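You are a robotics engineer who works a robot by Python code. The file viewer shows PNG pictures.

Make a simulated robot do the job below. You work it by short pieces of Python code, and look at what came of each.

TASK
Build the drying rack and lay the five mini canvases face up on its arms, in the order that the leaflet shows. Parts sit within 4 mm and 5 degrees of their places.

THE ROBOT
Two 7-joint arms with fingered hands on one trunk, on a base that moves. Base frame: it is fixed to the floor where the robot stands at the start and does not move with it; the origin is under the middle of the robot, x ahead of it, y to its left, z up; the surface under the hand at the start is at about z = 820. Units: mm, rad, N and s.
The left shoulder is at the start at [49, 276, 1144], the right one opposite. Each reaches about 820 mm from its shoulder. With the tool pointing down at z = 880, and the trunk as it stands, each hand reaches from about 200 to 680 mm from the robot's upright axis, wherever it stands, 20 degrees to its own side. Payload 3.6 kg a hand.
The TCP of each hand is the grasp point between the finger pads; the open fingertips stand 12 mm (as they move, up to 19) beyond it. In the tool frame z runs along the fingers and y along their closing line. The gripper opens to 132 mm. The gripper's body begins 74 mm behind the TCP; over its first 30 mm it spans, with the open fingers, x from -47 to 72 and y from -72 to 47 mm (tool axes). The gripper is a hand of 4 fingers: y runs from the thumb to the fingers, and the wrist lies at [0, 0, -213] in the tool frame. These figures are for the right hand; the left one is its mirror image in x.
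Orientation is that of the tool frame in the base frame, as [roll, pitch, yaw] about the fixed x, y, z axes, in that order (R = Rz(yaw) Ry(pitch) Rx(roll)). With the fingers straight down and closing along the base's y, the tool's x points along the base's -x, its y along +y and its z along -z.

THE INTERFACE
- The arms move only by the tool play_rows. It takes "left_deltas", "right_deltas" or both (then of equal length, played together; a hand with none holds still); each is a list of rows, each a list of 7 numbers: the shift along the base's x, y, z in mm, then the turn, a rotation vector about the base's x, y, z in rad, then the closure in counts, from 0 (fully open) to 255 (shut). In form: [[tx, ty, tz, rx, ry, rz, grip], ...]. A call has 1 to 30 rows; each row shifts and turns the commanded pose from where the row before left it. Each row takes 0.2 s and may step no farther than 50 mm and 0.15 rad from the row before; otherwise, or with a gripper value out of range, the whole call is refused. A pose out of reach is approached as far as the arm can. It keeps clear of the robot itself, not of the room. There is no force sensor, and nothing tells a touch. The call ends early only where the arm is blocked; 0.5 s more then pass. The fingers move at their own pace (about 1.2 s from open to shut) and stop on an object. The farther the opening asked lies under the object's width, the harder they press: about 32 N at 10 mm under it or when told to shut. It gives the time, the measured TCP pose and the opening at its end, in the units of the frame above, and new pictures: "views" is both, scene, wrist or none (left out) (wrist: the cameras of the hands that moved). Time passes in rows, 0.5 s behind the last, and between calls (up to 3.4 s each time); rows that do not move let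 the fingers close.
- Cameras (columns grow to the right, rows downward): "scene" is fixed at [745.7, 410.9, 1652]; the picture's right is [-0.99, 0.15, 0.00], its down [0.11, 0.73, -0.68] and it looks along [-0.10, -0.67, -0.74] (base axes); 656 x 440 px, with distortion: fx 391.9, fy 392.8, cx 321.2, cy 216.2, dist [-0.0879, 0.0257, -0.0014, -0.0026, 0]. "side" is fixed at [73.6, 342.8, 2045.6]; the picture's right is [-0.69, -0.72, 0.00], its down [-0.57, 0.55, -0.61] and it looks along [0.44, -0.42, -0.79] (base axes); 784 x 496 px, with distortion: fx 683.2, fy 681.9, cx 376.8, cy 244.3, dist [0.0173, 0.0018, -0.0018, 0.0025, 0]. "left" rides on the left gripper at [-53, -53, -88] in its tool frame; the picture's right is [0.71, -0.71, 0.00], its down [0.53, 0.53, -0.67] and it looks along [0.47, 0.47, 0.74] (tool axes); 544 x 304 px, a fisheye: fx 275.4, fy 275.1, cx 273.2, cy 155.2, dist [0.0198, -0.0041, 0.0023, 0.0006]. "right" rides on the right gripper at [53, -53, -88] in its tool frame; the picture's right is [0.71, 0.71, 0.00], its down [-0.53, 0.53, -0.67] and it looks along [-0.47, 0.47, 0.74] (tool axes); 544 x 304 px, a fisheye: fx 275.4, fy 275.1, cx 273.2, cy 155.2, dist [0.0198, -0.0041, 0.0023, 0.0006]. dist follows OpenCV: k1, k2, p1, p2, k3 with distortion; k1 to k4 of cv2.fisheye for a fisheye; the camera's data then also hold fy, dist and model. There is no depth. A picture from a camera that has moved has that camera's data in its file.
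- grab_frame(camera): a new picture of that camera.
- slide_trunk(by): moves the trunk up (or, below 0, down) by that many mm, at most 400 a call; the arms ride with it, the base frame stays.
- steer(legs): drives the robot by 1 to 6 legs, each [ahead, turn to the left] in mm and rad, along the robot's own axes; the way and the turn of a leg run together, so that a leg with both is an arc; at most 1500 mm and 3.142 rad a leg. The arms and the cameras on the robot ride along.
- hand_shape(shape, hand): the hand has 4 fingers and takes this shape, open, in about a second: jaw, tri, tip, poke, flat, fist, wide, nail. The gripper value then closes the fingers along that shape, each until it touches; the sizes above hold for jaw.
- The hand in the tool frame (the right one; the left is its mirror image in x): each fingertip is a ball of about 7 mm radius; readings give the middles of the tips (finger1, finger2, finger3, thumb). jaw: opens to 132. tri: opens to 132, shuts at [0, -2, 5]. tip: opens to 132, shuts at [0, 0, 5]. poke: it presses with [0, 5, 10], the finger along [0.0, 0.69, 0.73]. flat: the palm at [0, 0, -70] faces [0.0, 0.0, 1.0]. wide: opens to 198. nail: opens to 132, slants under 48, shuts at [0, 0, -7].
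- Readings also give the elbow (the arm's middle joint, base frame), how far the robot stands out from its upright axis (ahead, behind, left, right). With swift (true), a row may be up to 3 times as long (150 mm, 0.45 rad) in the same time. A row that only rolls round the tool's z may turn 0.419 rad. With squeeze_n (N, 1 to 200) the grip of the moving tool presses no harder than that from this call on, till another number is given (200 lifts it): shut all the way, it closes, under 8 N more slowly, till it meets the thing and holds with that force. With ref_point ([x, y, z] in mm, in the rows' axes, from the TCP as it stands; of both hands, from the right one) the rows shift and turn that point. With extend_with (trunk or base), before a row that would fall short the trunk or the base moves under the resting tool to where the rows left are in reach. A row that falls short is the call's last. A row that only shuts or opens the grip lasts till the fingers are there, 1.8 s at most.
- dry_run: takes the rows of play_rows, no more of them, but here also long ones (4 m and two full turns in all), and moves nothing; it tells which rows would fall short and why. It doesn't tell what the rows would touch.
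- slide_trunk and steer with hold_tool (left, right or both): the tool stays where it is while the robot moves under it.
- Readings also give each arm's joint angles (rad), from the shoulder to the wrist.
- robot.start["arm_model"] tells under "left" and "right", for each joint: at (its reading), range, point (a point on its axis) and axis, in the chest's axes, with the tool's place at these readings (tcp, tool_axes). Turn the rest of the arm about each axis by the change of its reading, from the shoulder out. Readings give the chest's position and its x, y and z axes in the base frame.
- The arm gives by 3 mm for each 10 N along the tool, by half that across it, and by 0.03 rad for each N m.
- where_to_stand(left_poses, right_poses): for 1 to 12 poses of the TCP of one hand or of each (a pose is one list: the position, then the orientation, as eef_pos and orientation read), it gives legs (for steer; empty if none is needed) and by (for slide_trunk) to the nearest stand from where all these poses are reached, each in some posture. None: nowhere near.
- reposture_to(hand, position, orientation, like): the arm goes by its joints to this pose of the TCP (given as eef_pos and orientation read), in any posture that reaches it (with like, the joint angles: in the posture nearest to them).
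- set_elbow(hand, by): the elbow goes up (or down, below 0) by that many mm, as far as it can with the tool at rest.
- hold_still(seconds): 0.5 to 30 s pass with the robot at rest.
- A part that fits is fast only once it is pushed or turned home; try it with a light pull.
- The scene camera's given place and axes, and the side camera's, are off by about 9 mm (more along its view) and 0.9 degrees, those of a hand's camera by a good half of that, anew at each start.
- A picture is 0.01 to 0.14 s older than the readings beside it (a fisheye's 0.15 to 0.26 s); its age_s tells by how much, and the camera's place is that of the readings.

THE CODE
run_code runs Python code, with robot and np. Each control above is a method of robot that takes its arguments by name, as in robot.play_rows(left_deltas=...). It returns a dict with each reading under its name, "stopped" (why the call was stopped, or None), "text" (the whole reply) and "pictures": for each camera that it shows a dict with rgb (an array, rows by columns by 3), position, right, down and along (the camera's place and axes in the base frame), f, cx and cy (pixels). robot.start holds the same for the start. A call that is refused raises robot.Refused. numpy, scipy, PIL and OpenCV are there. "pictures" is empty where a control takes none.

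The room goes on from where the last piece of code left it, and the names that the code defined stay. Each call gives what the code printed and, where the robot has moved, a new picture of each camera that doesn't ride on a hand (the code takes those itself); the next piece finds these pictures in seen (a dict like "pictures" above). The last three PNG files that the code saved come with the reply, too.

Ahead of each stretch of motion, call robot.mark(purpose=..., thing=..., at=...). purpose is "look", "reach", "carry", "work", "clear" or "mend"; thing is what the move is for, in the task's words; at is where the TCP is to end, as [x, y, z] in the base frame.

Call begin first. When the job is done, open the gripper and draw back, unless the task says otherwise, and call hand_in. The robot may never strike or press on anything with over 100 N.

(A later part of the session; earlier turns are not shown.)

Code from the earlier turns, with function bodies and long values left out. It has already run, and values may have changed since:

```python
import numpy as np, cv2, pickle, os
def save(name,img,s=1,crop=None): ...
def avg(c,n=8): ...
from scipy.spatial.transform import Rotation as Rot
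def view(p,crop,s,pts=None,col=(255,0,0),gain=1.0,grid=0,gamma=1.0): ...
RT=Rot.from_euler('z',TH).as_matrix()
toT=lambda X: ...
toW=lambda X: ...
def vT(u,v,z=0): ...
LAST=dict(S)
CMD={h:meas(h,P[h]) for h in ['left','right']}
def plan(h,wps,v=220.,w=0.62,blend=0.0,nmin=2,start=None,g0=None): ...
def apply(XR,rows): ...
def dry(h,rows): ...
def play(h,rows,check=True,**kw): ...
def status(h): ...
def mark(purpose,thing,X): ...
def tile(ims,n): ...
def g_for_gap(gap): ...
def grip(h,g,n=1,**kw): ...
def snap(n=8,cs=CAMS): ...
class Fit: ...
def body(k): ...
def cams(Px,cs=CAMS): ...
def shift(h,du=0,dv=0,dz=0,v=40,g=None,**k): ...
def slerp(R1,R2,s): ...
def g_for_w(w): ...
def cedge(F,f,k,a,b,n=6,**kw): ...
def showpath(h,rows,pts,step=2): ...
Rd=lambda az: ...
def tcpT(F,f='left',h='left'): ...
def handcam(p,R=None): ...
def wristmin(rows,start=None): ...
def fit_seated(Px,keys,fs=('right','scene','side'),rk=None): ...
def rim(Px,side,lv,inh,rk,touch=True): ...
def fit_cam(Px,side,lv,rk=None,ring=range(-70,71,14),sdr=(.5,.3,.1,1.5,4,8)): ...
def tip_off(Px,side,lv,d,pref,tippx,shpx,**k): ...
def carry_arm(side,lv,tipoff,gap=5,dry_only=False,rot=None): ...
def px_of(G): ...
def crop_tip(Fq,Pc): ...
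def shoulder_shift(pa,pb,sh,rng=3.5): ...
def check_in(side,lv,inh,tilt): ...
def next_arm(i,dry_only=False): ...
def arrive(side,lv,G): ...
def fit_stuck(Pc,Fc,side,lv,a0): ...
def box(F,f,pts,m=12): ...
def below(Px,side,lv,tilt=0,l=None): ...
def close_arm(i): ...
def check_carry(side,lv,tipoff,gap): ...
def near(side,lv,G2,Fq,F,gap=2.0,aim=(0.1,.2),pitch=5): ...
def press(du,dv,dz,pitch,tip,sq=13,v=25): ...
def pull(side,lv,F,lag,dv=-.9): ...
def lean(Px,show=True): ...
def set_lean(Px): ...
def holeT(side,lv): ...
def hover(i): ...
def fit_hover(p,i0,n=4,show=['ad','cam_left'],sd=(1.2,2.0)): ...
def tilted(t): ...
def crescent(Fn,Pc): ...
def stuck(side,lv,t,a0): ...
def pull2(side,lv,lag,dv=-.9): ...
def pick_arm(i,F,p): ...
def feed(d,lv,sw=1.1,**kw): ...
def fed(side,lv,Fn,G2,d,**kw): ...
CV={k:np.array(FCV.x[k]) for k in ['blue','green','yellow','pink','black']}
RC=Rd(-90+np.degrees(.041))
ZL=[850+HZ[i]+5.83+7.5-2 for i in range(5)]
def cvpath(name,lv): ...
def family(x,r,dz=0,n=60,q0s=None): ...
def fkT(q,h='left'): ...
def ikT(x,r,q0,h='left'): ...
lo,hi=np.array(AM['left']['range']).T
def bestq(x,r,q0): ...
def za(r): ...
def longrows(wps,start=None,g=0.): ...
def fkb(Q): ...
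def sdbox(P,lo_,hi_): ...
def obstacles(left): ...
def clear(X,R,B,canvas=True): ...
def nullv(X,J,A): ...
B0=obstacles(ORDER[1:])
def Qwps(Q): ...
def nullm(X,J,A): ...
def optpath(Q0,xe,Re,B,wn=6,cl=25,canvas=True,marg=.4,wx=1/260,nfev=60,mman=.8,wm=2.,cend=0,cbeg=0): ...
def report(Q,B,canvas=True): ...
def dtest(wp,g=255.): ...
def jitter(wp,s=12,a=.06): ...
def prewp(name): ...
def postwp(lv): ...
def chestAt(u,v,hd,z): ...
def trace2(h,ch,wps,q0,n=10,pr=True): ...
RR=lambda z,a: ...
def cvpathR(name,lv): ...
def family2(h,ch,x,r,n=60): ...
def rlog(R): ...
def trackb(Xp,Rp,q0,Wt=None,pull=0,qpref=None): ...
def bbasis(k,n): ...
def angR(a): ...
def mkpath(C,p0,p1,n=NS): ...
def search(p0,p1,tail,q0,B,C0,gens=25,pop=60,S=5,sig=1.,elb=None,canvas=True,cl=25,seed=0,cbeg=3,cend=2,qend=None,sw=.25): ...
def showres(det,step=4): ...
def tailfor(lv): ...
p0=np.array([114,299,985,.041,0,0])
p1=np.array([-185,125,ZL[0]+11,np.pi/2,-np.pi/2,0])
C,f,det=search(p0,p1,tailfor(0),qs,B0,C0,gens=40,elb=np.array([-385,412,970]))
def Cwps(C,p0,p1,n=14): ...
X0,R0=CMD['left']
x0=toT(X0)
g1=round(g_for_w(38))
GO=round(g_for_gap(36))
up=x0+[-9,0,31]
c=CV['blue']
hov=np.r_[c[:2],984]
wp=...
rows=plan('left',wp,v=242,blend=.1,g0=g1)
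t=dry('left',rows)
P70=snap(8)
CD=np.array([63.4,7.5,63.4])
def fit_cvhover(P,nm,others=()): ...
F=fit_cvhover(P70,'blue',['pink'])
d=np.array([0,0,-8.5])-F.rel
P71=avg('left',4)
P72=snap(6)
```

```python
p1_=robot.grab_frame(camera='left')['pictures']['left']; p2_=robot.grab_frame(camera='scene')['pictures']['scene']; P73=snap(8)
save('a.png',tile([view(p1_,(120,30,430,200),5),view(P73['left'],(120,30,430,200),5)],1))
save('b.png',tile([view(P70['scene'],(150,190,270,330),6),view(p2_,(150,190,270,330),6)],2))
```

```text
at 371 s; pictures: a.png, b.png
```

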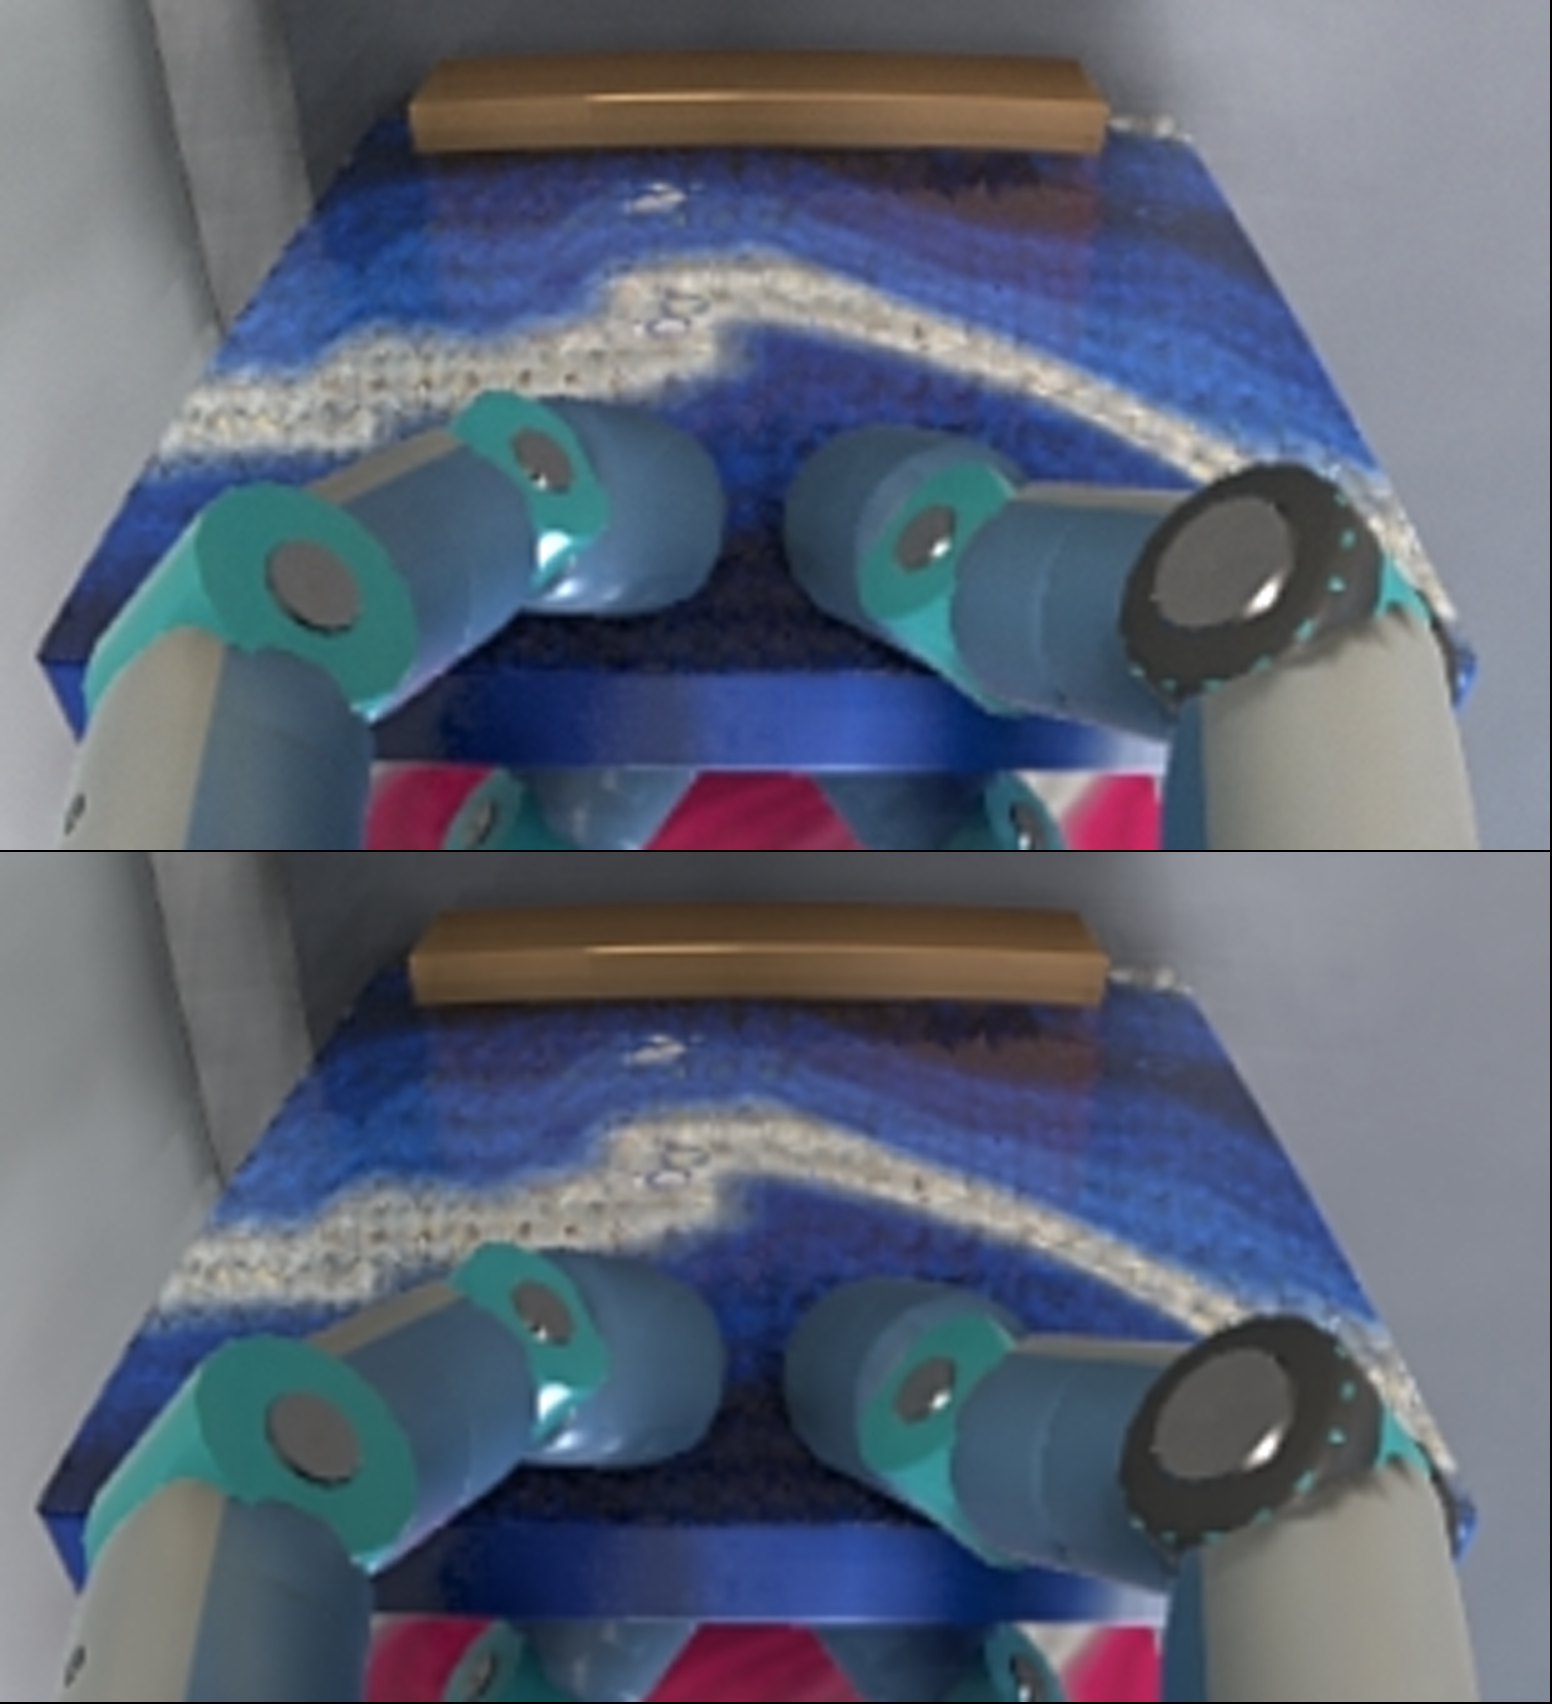

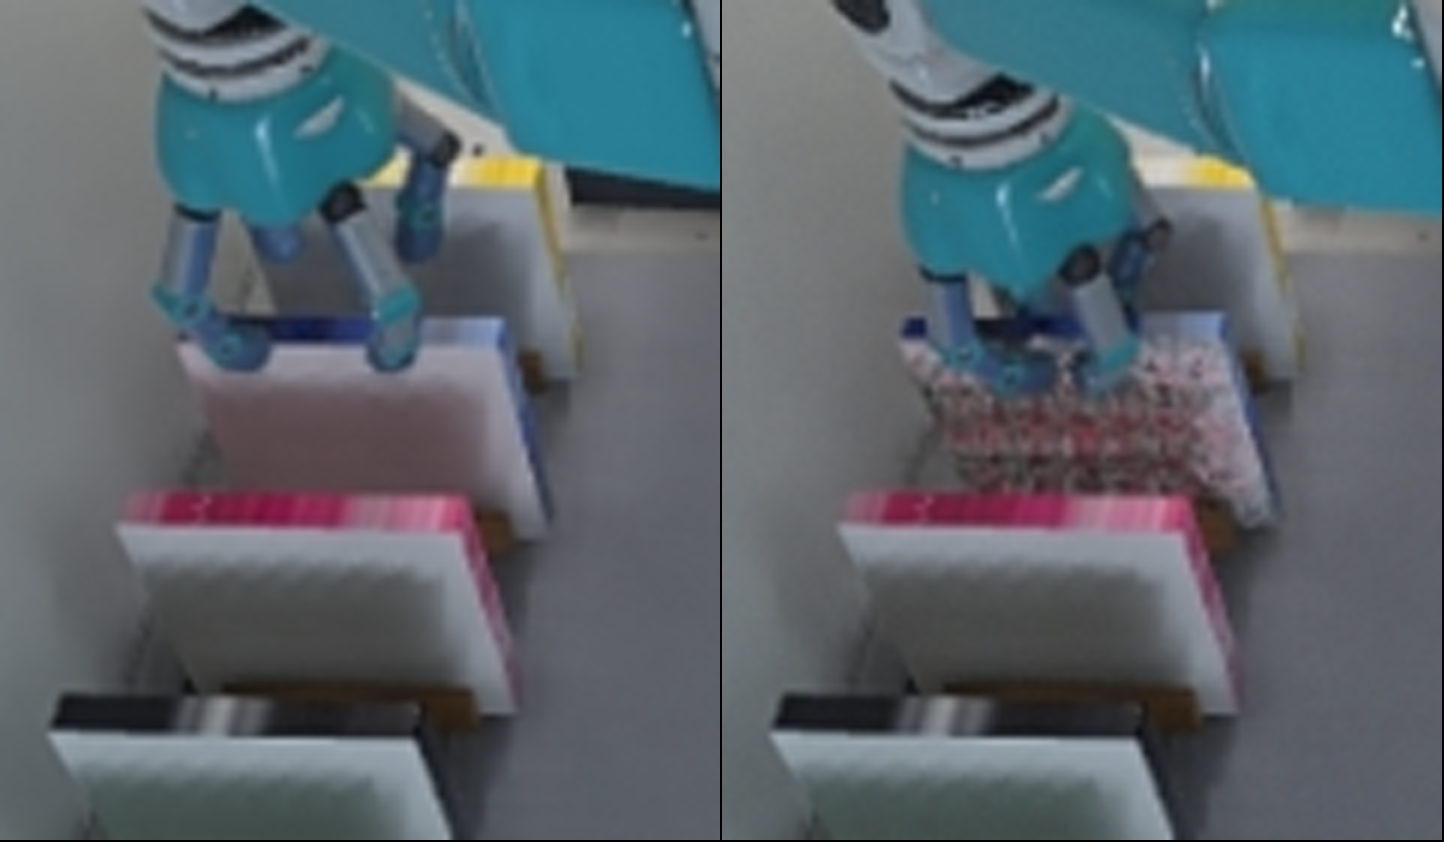

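```python
def cv_edges_hand(F,k):
    cedge(F,'left',k,(-.18,-1,1),(.18,-1,1),n=8,minstr=1.0,sg=.4); cedge(F,'left',k,(-.5,1,1),(.5,1,1),n=14,minstr=1.5)
    for s in(-1,1): cedge(F,'left',k,(s,-1,-.92),(s,-1,.5),n=16,minstr=1.5)
    cedge(F,'left',k,(1,-1,.6),(1,-1,.95),n=4,minstr=1.5)
CD=np.array([63.4,7.4,63.4])
def inhand_cv(p,a0=(0,0,-53,0,0,0),far=False,searches=(6,3,1.5),sdp=(4,1.,4,40,40,30)):
    F=Fit({'left':handcam(p)},{'cv':(a0,sdp),'dim':(CD,[.1,.08,.1])},campri={'left':(.01,.01)}); cv_edges_hand(F,'cv')
    if far: cedge(F,'left','cv',(-.92,-1,-1),(.92,-1,-1),n=20,minstr=1.5)
    else:
        for s in(-1,1): cedge(F,'left','cv',(s*.85,-1,-1),(s*.97,-1,-1),n=3)
    F.solve(searches=searches,show=['cv']); B=body('cv'); print('  top edge centre',B(F.x,(0,0,63.4)).round(2),'far edge centre',B(F.x,(0,0,-63.4)).round(2)); save('a.png',F.draw('left',(110,30,440,200),5)); return F
G=inhand_cv(P73['left'])
def carry_rows(C,p0,p1,v=200,w=.62,lift=True):
    X0,R0=CMD['left']; x0=toT(X0); a0=np.r_[x0[:2]+[-1,0],p0[2:]]
    wps=Cwps(C,a0,p1,30); wp=[(wps[0][1],R0,255,110)]+[(x,r,255,v if i<26 else 110) for i,(n,x,r) in enumerate(wps[1:])]
    return plan('left',wp,v=v,w=w,blend=.05)
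def simrows(rows,B,canvas=True,extra=None,pr=True):
    Ps=[apply(CMD['left'],rows[:i]) for i in range(len(rows)+1)]; Xs=[];Rs=[]
    for (xa,ra),(xb,rb) in zip(Ps,Ps[1:]):
        for s in (.5,1): Xs.append(toT(xa+(xb-xa)*s)); Rs.append(RT.T@slerp(ra,rb,s))
    Xs=np.array(Xs);Rs=np.array(Rs); c=clear(Xs,Rs,B,canvas).min(1)
    Qq,E,M,EL=trackb(Xs[None],Rs[None],np.array(LAST['left_joint angles'])); Qq=Qq[0]
    if pr:
        for i in range(1,len(Xs),4): print(i//2+1,Xs[i].round().tolist(),'q',Qq[i].round(2).tolist(),'clr',round(c[i]),'man',M[0,i].round(2))
    print('rows',len(rows),'max step',round(max(np.linalg.norm(r[:3]) for r in rows),1),round(max(np.linalg.norm(r[3:6]) for r in rows),3),'end q',Qq[-1].round(2).tolist(),'elbow',EL[0,-1].round(),'min margin',np.minimum(Qq-lo,hi-Qq).min().round(2),'max joint step per row',(2*np.abs(np.diff(Qq,axis=0)).max()).round(2))
    return Qq,c
p1s=p1+[0,5,0,0,0,0]; rows=carry_rows(C,p0,p1s); _=simrows(rows,B0); print(dry('left',rows))
```

```text
cv [-1.74, 1.79, -56.71, -6.95, 19.46, -9.1] sd [0.12, 0.15, 0.22, 1.55, 1.78, 2.31]
  top edge centre [-0.5  2.2  6.7] far edge centre [  -3.     1.4 -120.1]
1 [121.0, 298.0, 955.0] q [0.89, 1.22, -1.07, 0.94, -1.54, 1.31, -1.71] clr -21 man 1.45
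3 [102.0, 299.0, 988.0] q [0.88, 1.33, -1.04, 1.1, -1.48, 1.36, -1.67] clr 6 man 1.58
5 [26.0, 297.0, 1000.0] q [0.69, 1.54, -0.95, 1.46, -1.26, 1.24, -1.65] clr 16 man 1.53
7 [-28.0, 275.0, 991.0] q [0.47, 1.67, -0.9, 1.72, -1.05, 0.88, -1.73] clr 27 man 1.11
9 [-52.0, 253.0, 975.0] q [0.28, 1.72, -0.87, 1.87, -0.89, 0.48, -1.88] clr 39 man 0.63
11 [-64.0, 240.0, 964.0] q [0.01, 1.68, -0.71, 1.98, -0.67, 0.13, -2.12] clr 35 man 0.32
13 [-74.0, 233.0, 956.0] q [-0.19, 1.57, -0.59, 2.09, -0.66, -0.2, -2.16] clr 24 man 0.41
15 [-87.0, 228.0, 951.0] q [-0.22, 1.44, -0.64, 2.19, -0.64, -0.54, -2.21] clr 27 man 0.64
17 [-103.0, 222.0, 946.0] q [-0.23, 1.24, -0.68, 2.26, -0.67, -0.87, -2.3] clr 24 man 0.9
19 [-121.0, 214.0, 943.0] q [-0.22, 0.99, -0.72, 2.26, -0.79, -1.15, -2.38] clr 25 man 1.16
21 [-142.0, 199.0, 940.0] q [-0.19, 0.71, -0.78, 2.18, -1.0, -1.38, -2.41] clr 27 man 1.46
23 [-166.0, 170.0, 941.0] q [-0.12, 0.46, -0.84, 2.01, -1.24, -1.56, -2.39] clr 17 man 1.82
25 [-183.0, 135.0, 946.0] q [-0.04, 0.32, -0.89, 1.85, -1.39, -1.64, -2.36] clr 8 man 2.02
rows 26 max step 38.9 0.124 end q [-0.03, 0.31, -0.9, 1.83, -1.41, -1.65, -2.35] elbow [-381.  417.  977.] min margin 0.25 max joint step per row 0.2
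every row is in reach
at 371 s; pictures: scene, side, a.png
```

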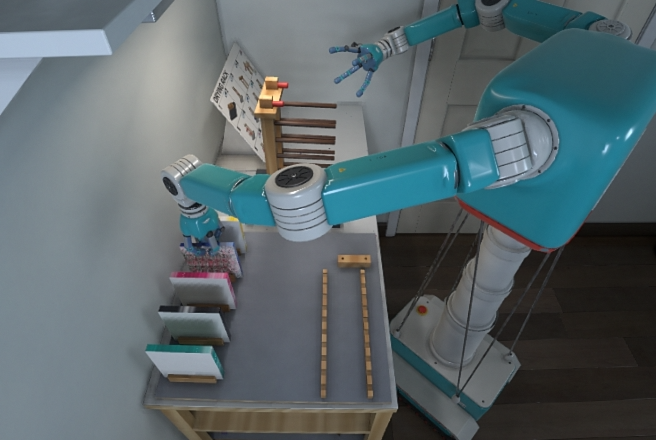

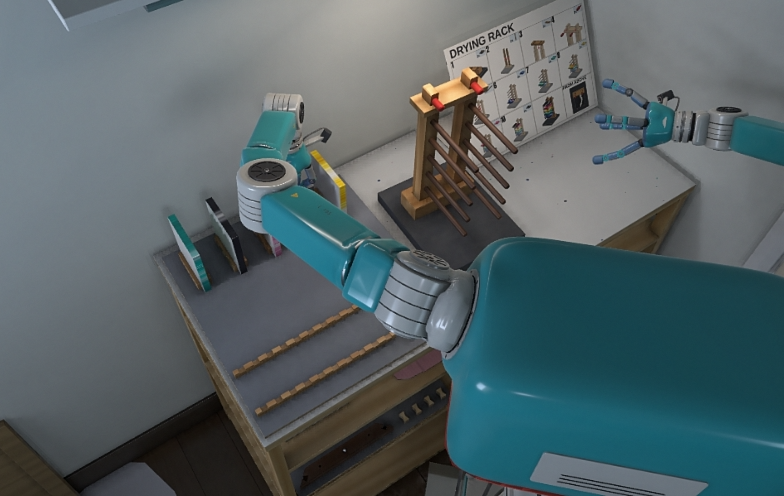

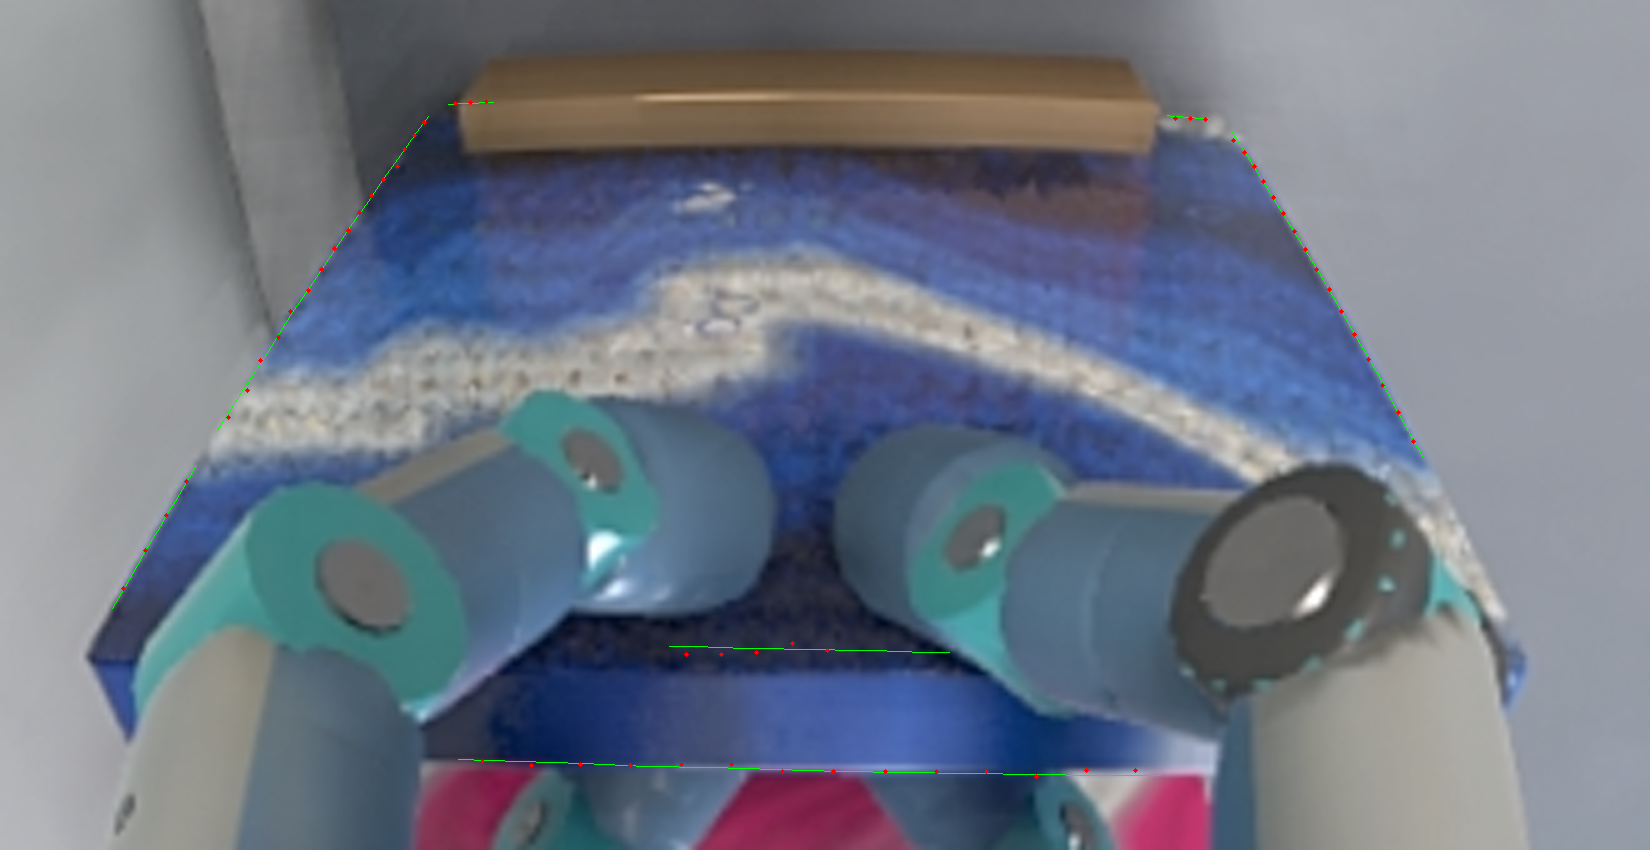

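```python
grip('left',255,n=3,squeeze_n=10); status('left'); print(LAST['left_fingertips'])
P74=snap(6); save('a.png',tile([view(P73['left'],(120,30,430,200),5),view(P74['left'],(120,30,430,200),5)],1))
```

```text
t=371.8 left cmd [121.6 297.5 949.3] meas-cmd [-1.6 -0.5 -0.7] mrad [-0.3 -1.6  1.2] w 21.7 q [0.88, 1.23, -1.07, 0.96, -1.54, 1.3, -1.7] elbow [-125.2  434.6 1239. ]
[[-13.7, -0.3, 3.7], [-0.1, 14.5, 3.7], [14.7, -0.2, 3.0], [-0.3, -14.4, 3.1]]
at 372 s; pictures: scene, side, a.png
```

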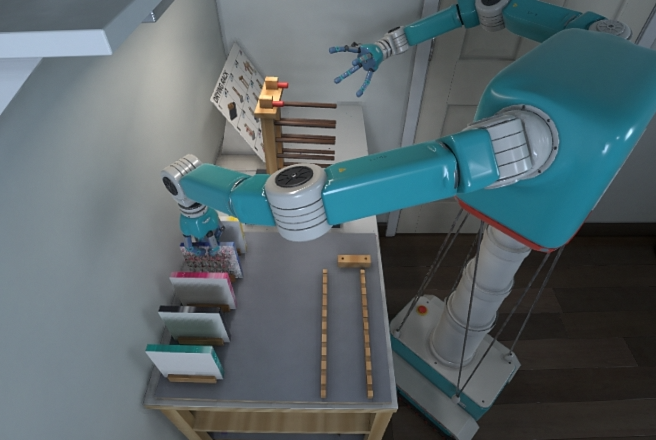

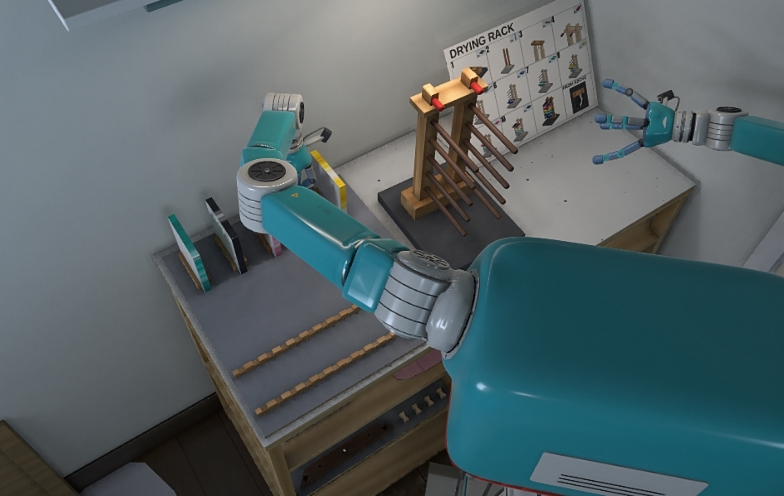

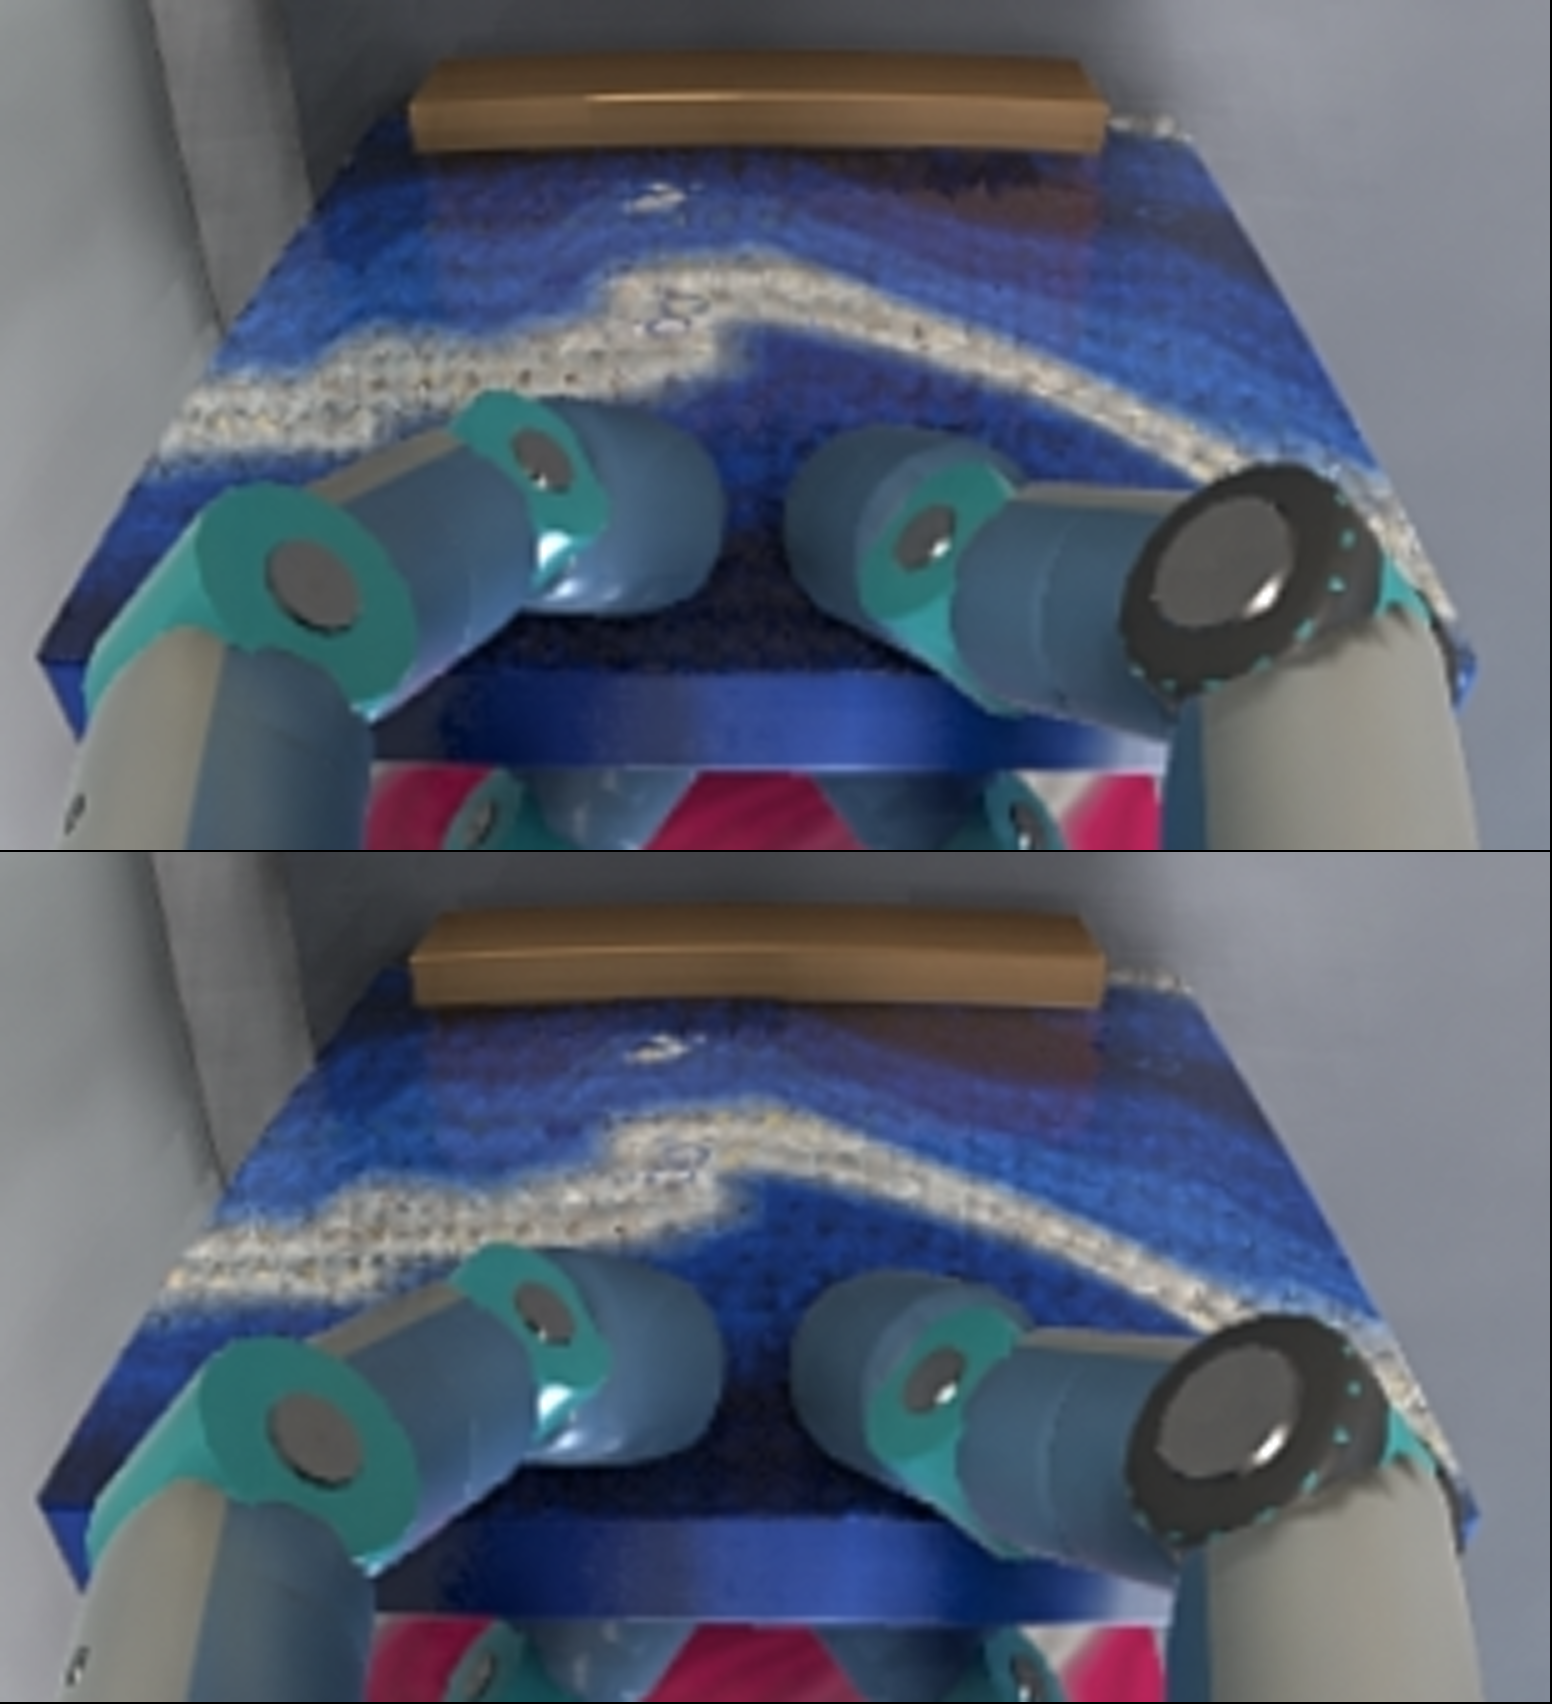

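```python
rows=carry_rows(C,p0,p1s)
mark('carry','blue canvas',toW([-143,0,ZL[0]]))
play('left',rows,squeeze_n=16); status('left'); print(LAST['left_fingertips'])
P75=snap(6); save('a.png',P75['left']['rgb'],3); save('b.png',P75['right']['rgb'],3)
```

```text
t=377.7 left cmd [-185.   130.   947.1] meas-cmd [-3.   0.2 -0.1] mrad [-1.8  0.8  0.9] w 20.9 q [-0.1, 0.25, -0.83, 1.85, -1.48, -1.57, -2.38] elbow [-404.8  420.6  971. ]
[[-13.3, 0.1, 3.5], [-0.1, 14.5, 3.7], [14.7, -0.2, 3.0], [-0.5, -13.4, 2.2]]
at 378 s; pictures: scene, side, a.png, b.png
```

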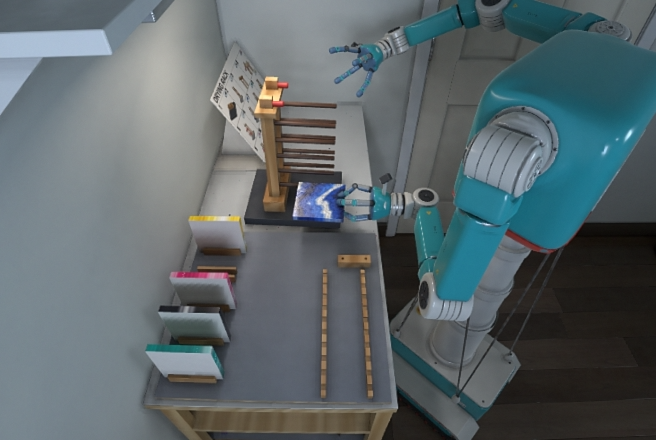

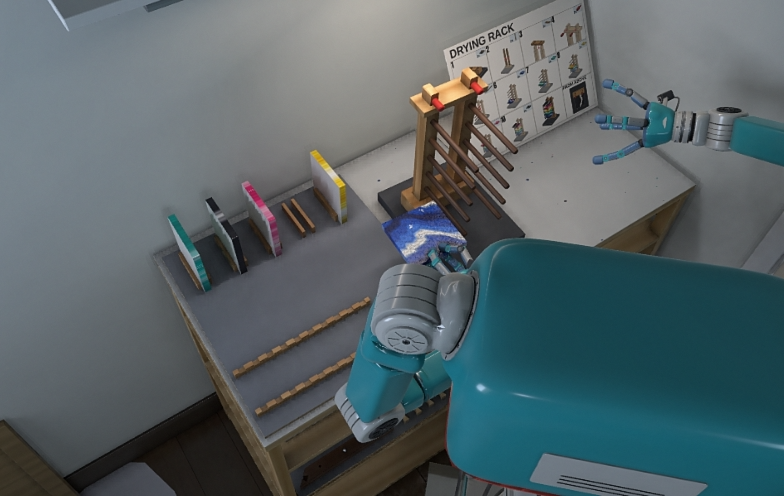

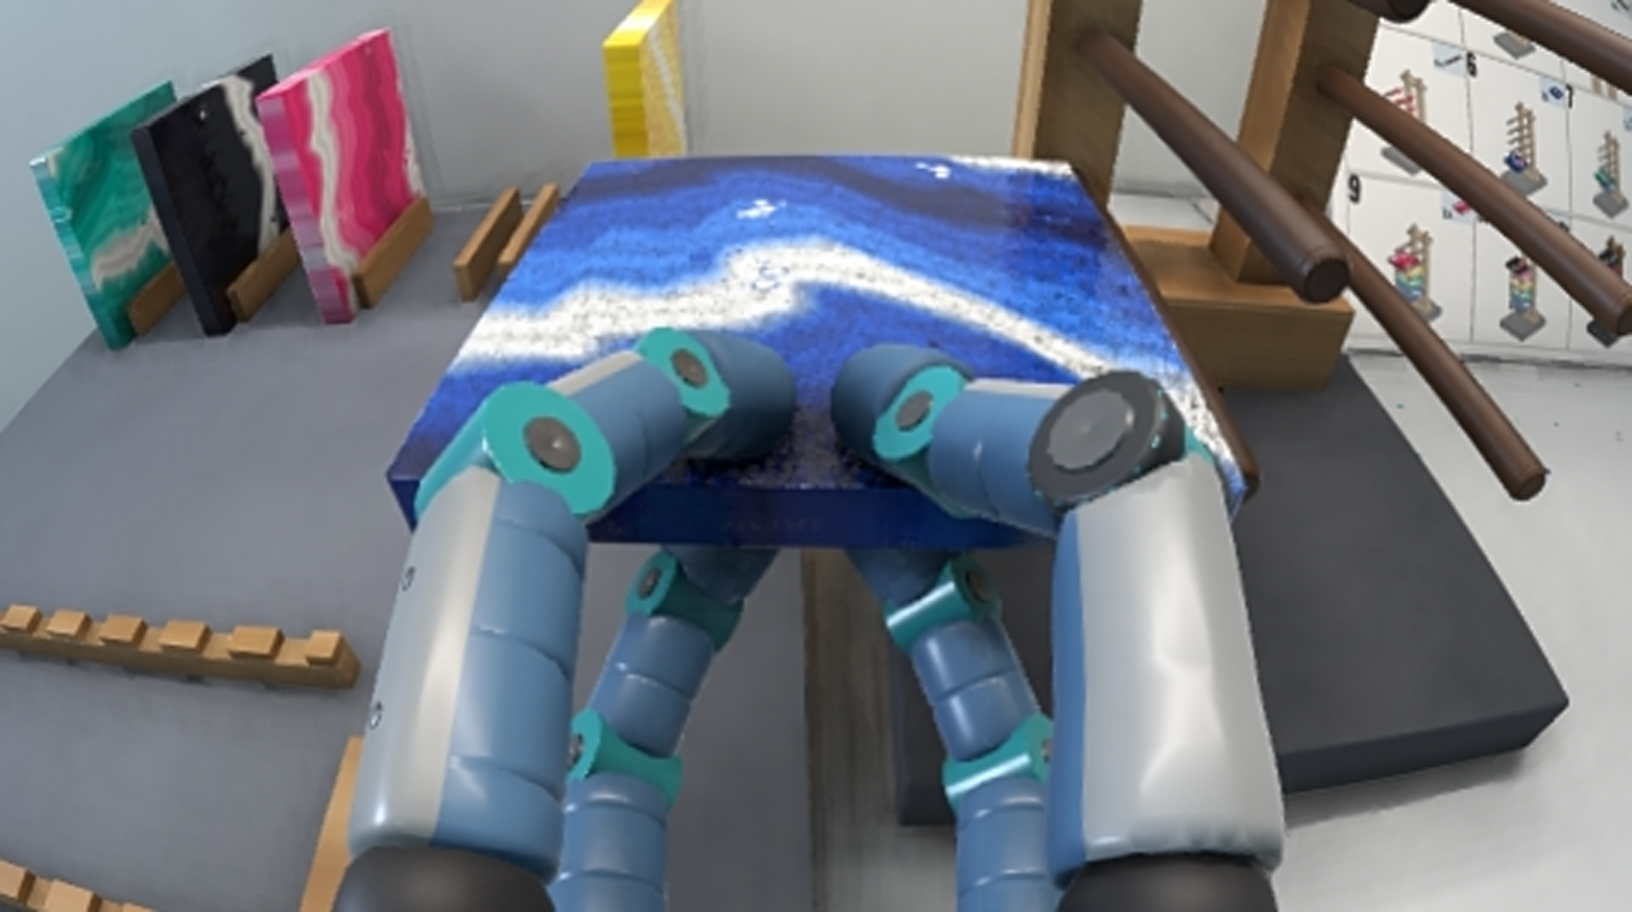

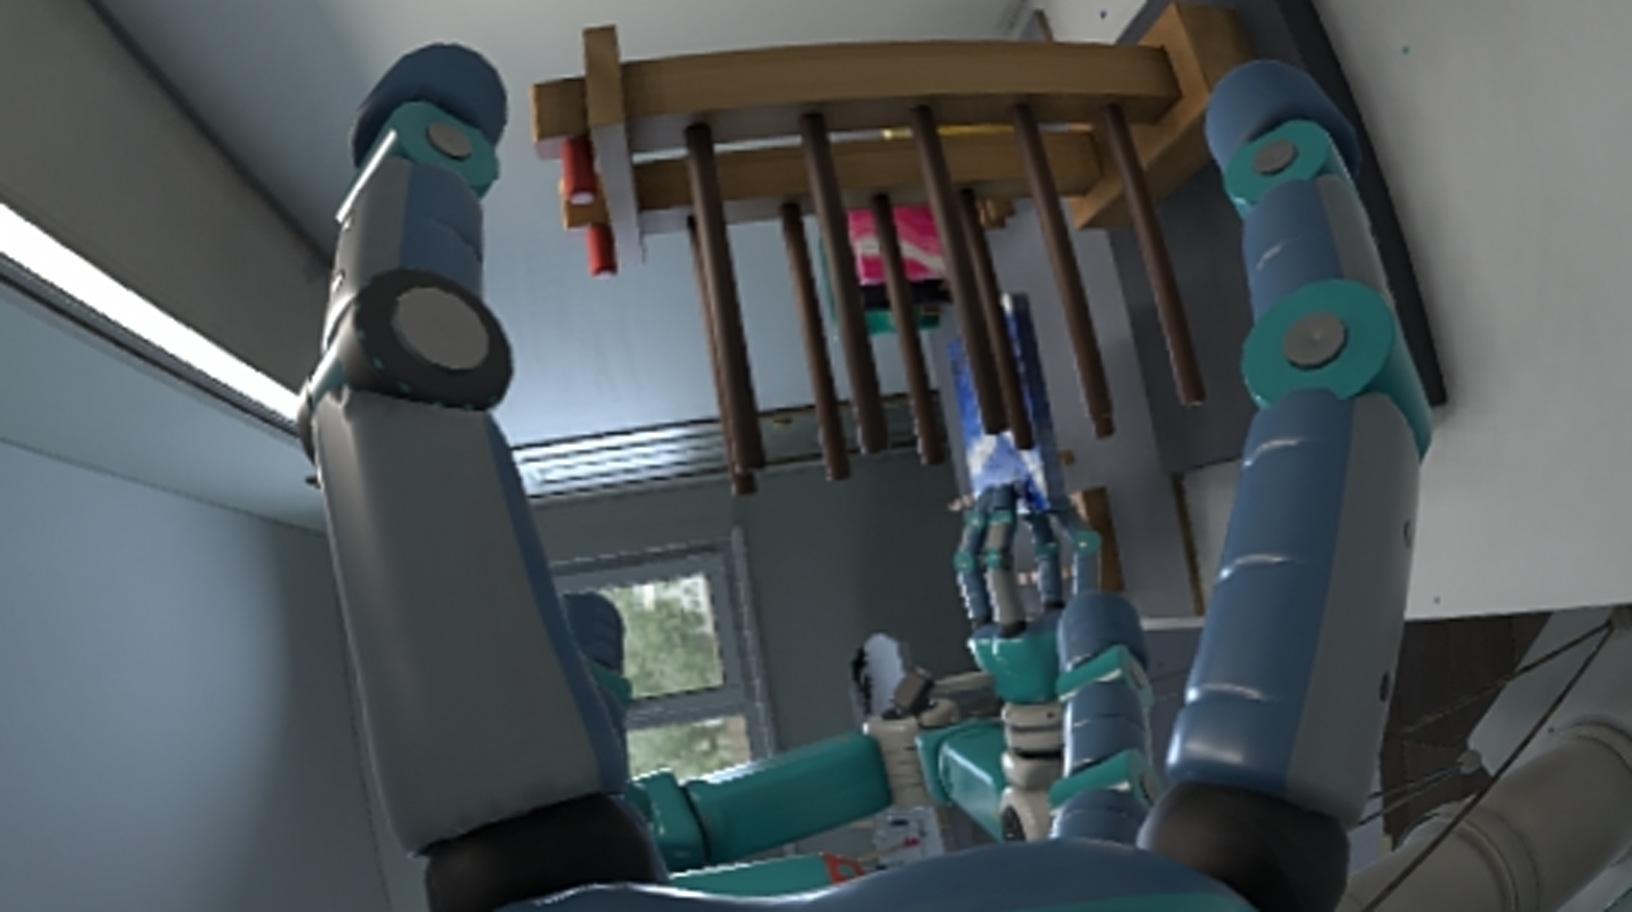

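```python
set_lean(P75)
keys=[(s,l) for s in 'RL' for l in range(5)]
FS=fit_seated(P70,keys); ARM={f'{s}{l}':FS.x[f'{s}{l}'].copy() for s,l in keys}
```

```text
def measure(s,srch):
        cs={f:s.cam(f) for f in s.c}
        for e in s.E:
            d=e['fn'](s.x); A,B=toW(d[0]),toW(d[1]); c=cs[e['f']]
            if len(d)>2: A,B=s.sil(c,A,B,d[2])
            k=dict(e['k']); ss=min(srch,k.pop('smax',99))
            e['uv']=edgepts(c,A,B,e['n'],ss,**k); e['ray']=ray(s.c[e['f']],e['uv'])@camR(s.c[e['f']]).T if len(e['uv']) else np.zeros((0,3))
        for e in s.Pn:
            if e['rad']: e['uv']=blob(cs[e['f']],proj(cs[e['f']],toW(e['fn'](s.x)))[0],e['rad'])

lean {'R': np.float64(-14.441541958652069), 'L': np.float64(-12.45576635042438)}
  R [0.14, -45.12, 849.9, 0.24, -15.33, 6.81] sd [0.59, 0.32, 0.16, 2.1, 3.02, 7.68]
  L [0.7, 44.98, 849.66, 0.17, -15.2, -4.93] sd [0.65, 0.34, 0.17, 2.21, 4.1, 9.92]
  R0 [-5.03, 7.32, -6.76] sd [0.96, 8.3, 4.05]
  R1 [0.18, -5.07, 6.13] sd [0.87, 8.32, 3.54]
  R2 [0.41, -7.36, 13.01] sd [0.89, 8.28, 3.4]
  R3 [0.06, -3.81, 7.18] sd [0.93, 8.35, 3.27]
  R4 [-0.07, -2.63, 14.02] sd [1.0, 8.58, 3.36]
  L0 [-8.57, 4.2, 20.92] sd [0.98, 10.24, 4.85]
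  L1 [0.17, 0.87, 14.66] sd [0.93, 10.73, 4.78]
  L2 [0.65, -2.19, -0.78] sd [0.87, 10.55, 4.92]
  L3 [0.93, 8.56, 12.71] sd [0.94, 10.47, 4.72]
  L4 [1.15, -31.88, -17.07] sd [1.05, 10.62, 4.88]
at 378 s; pictures: none, as the robot has not moved
```

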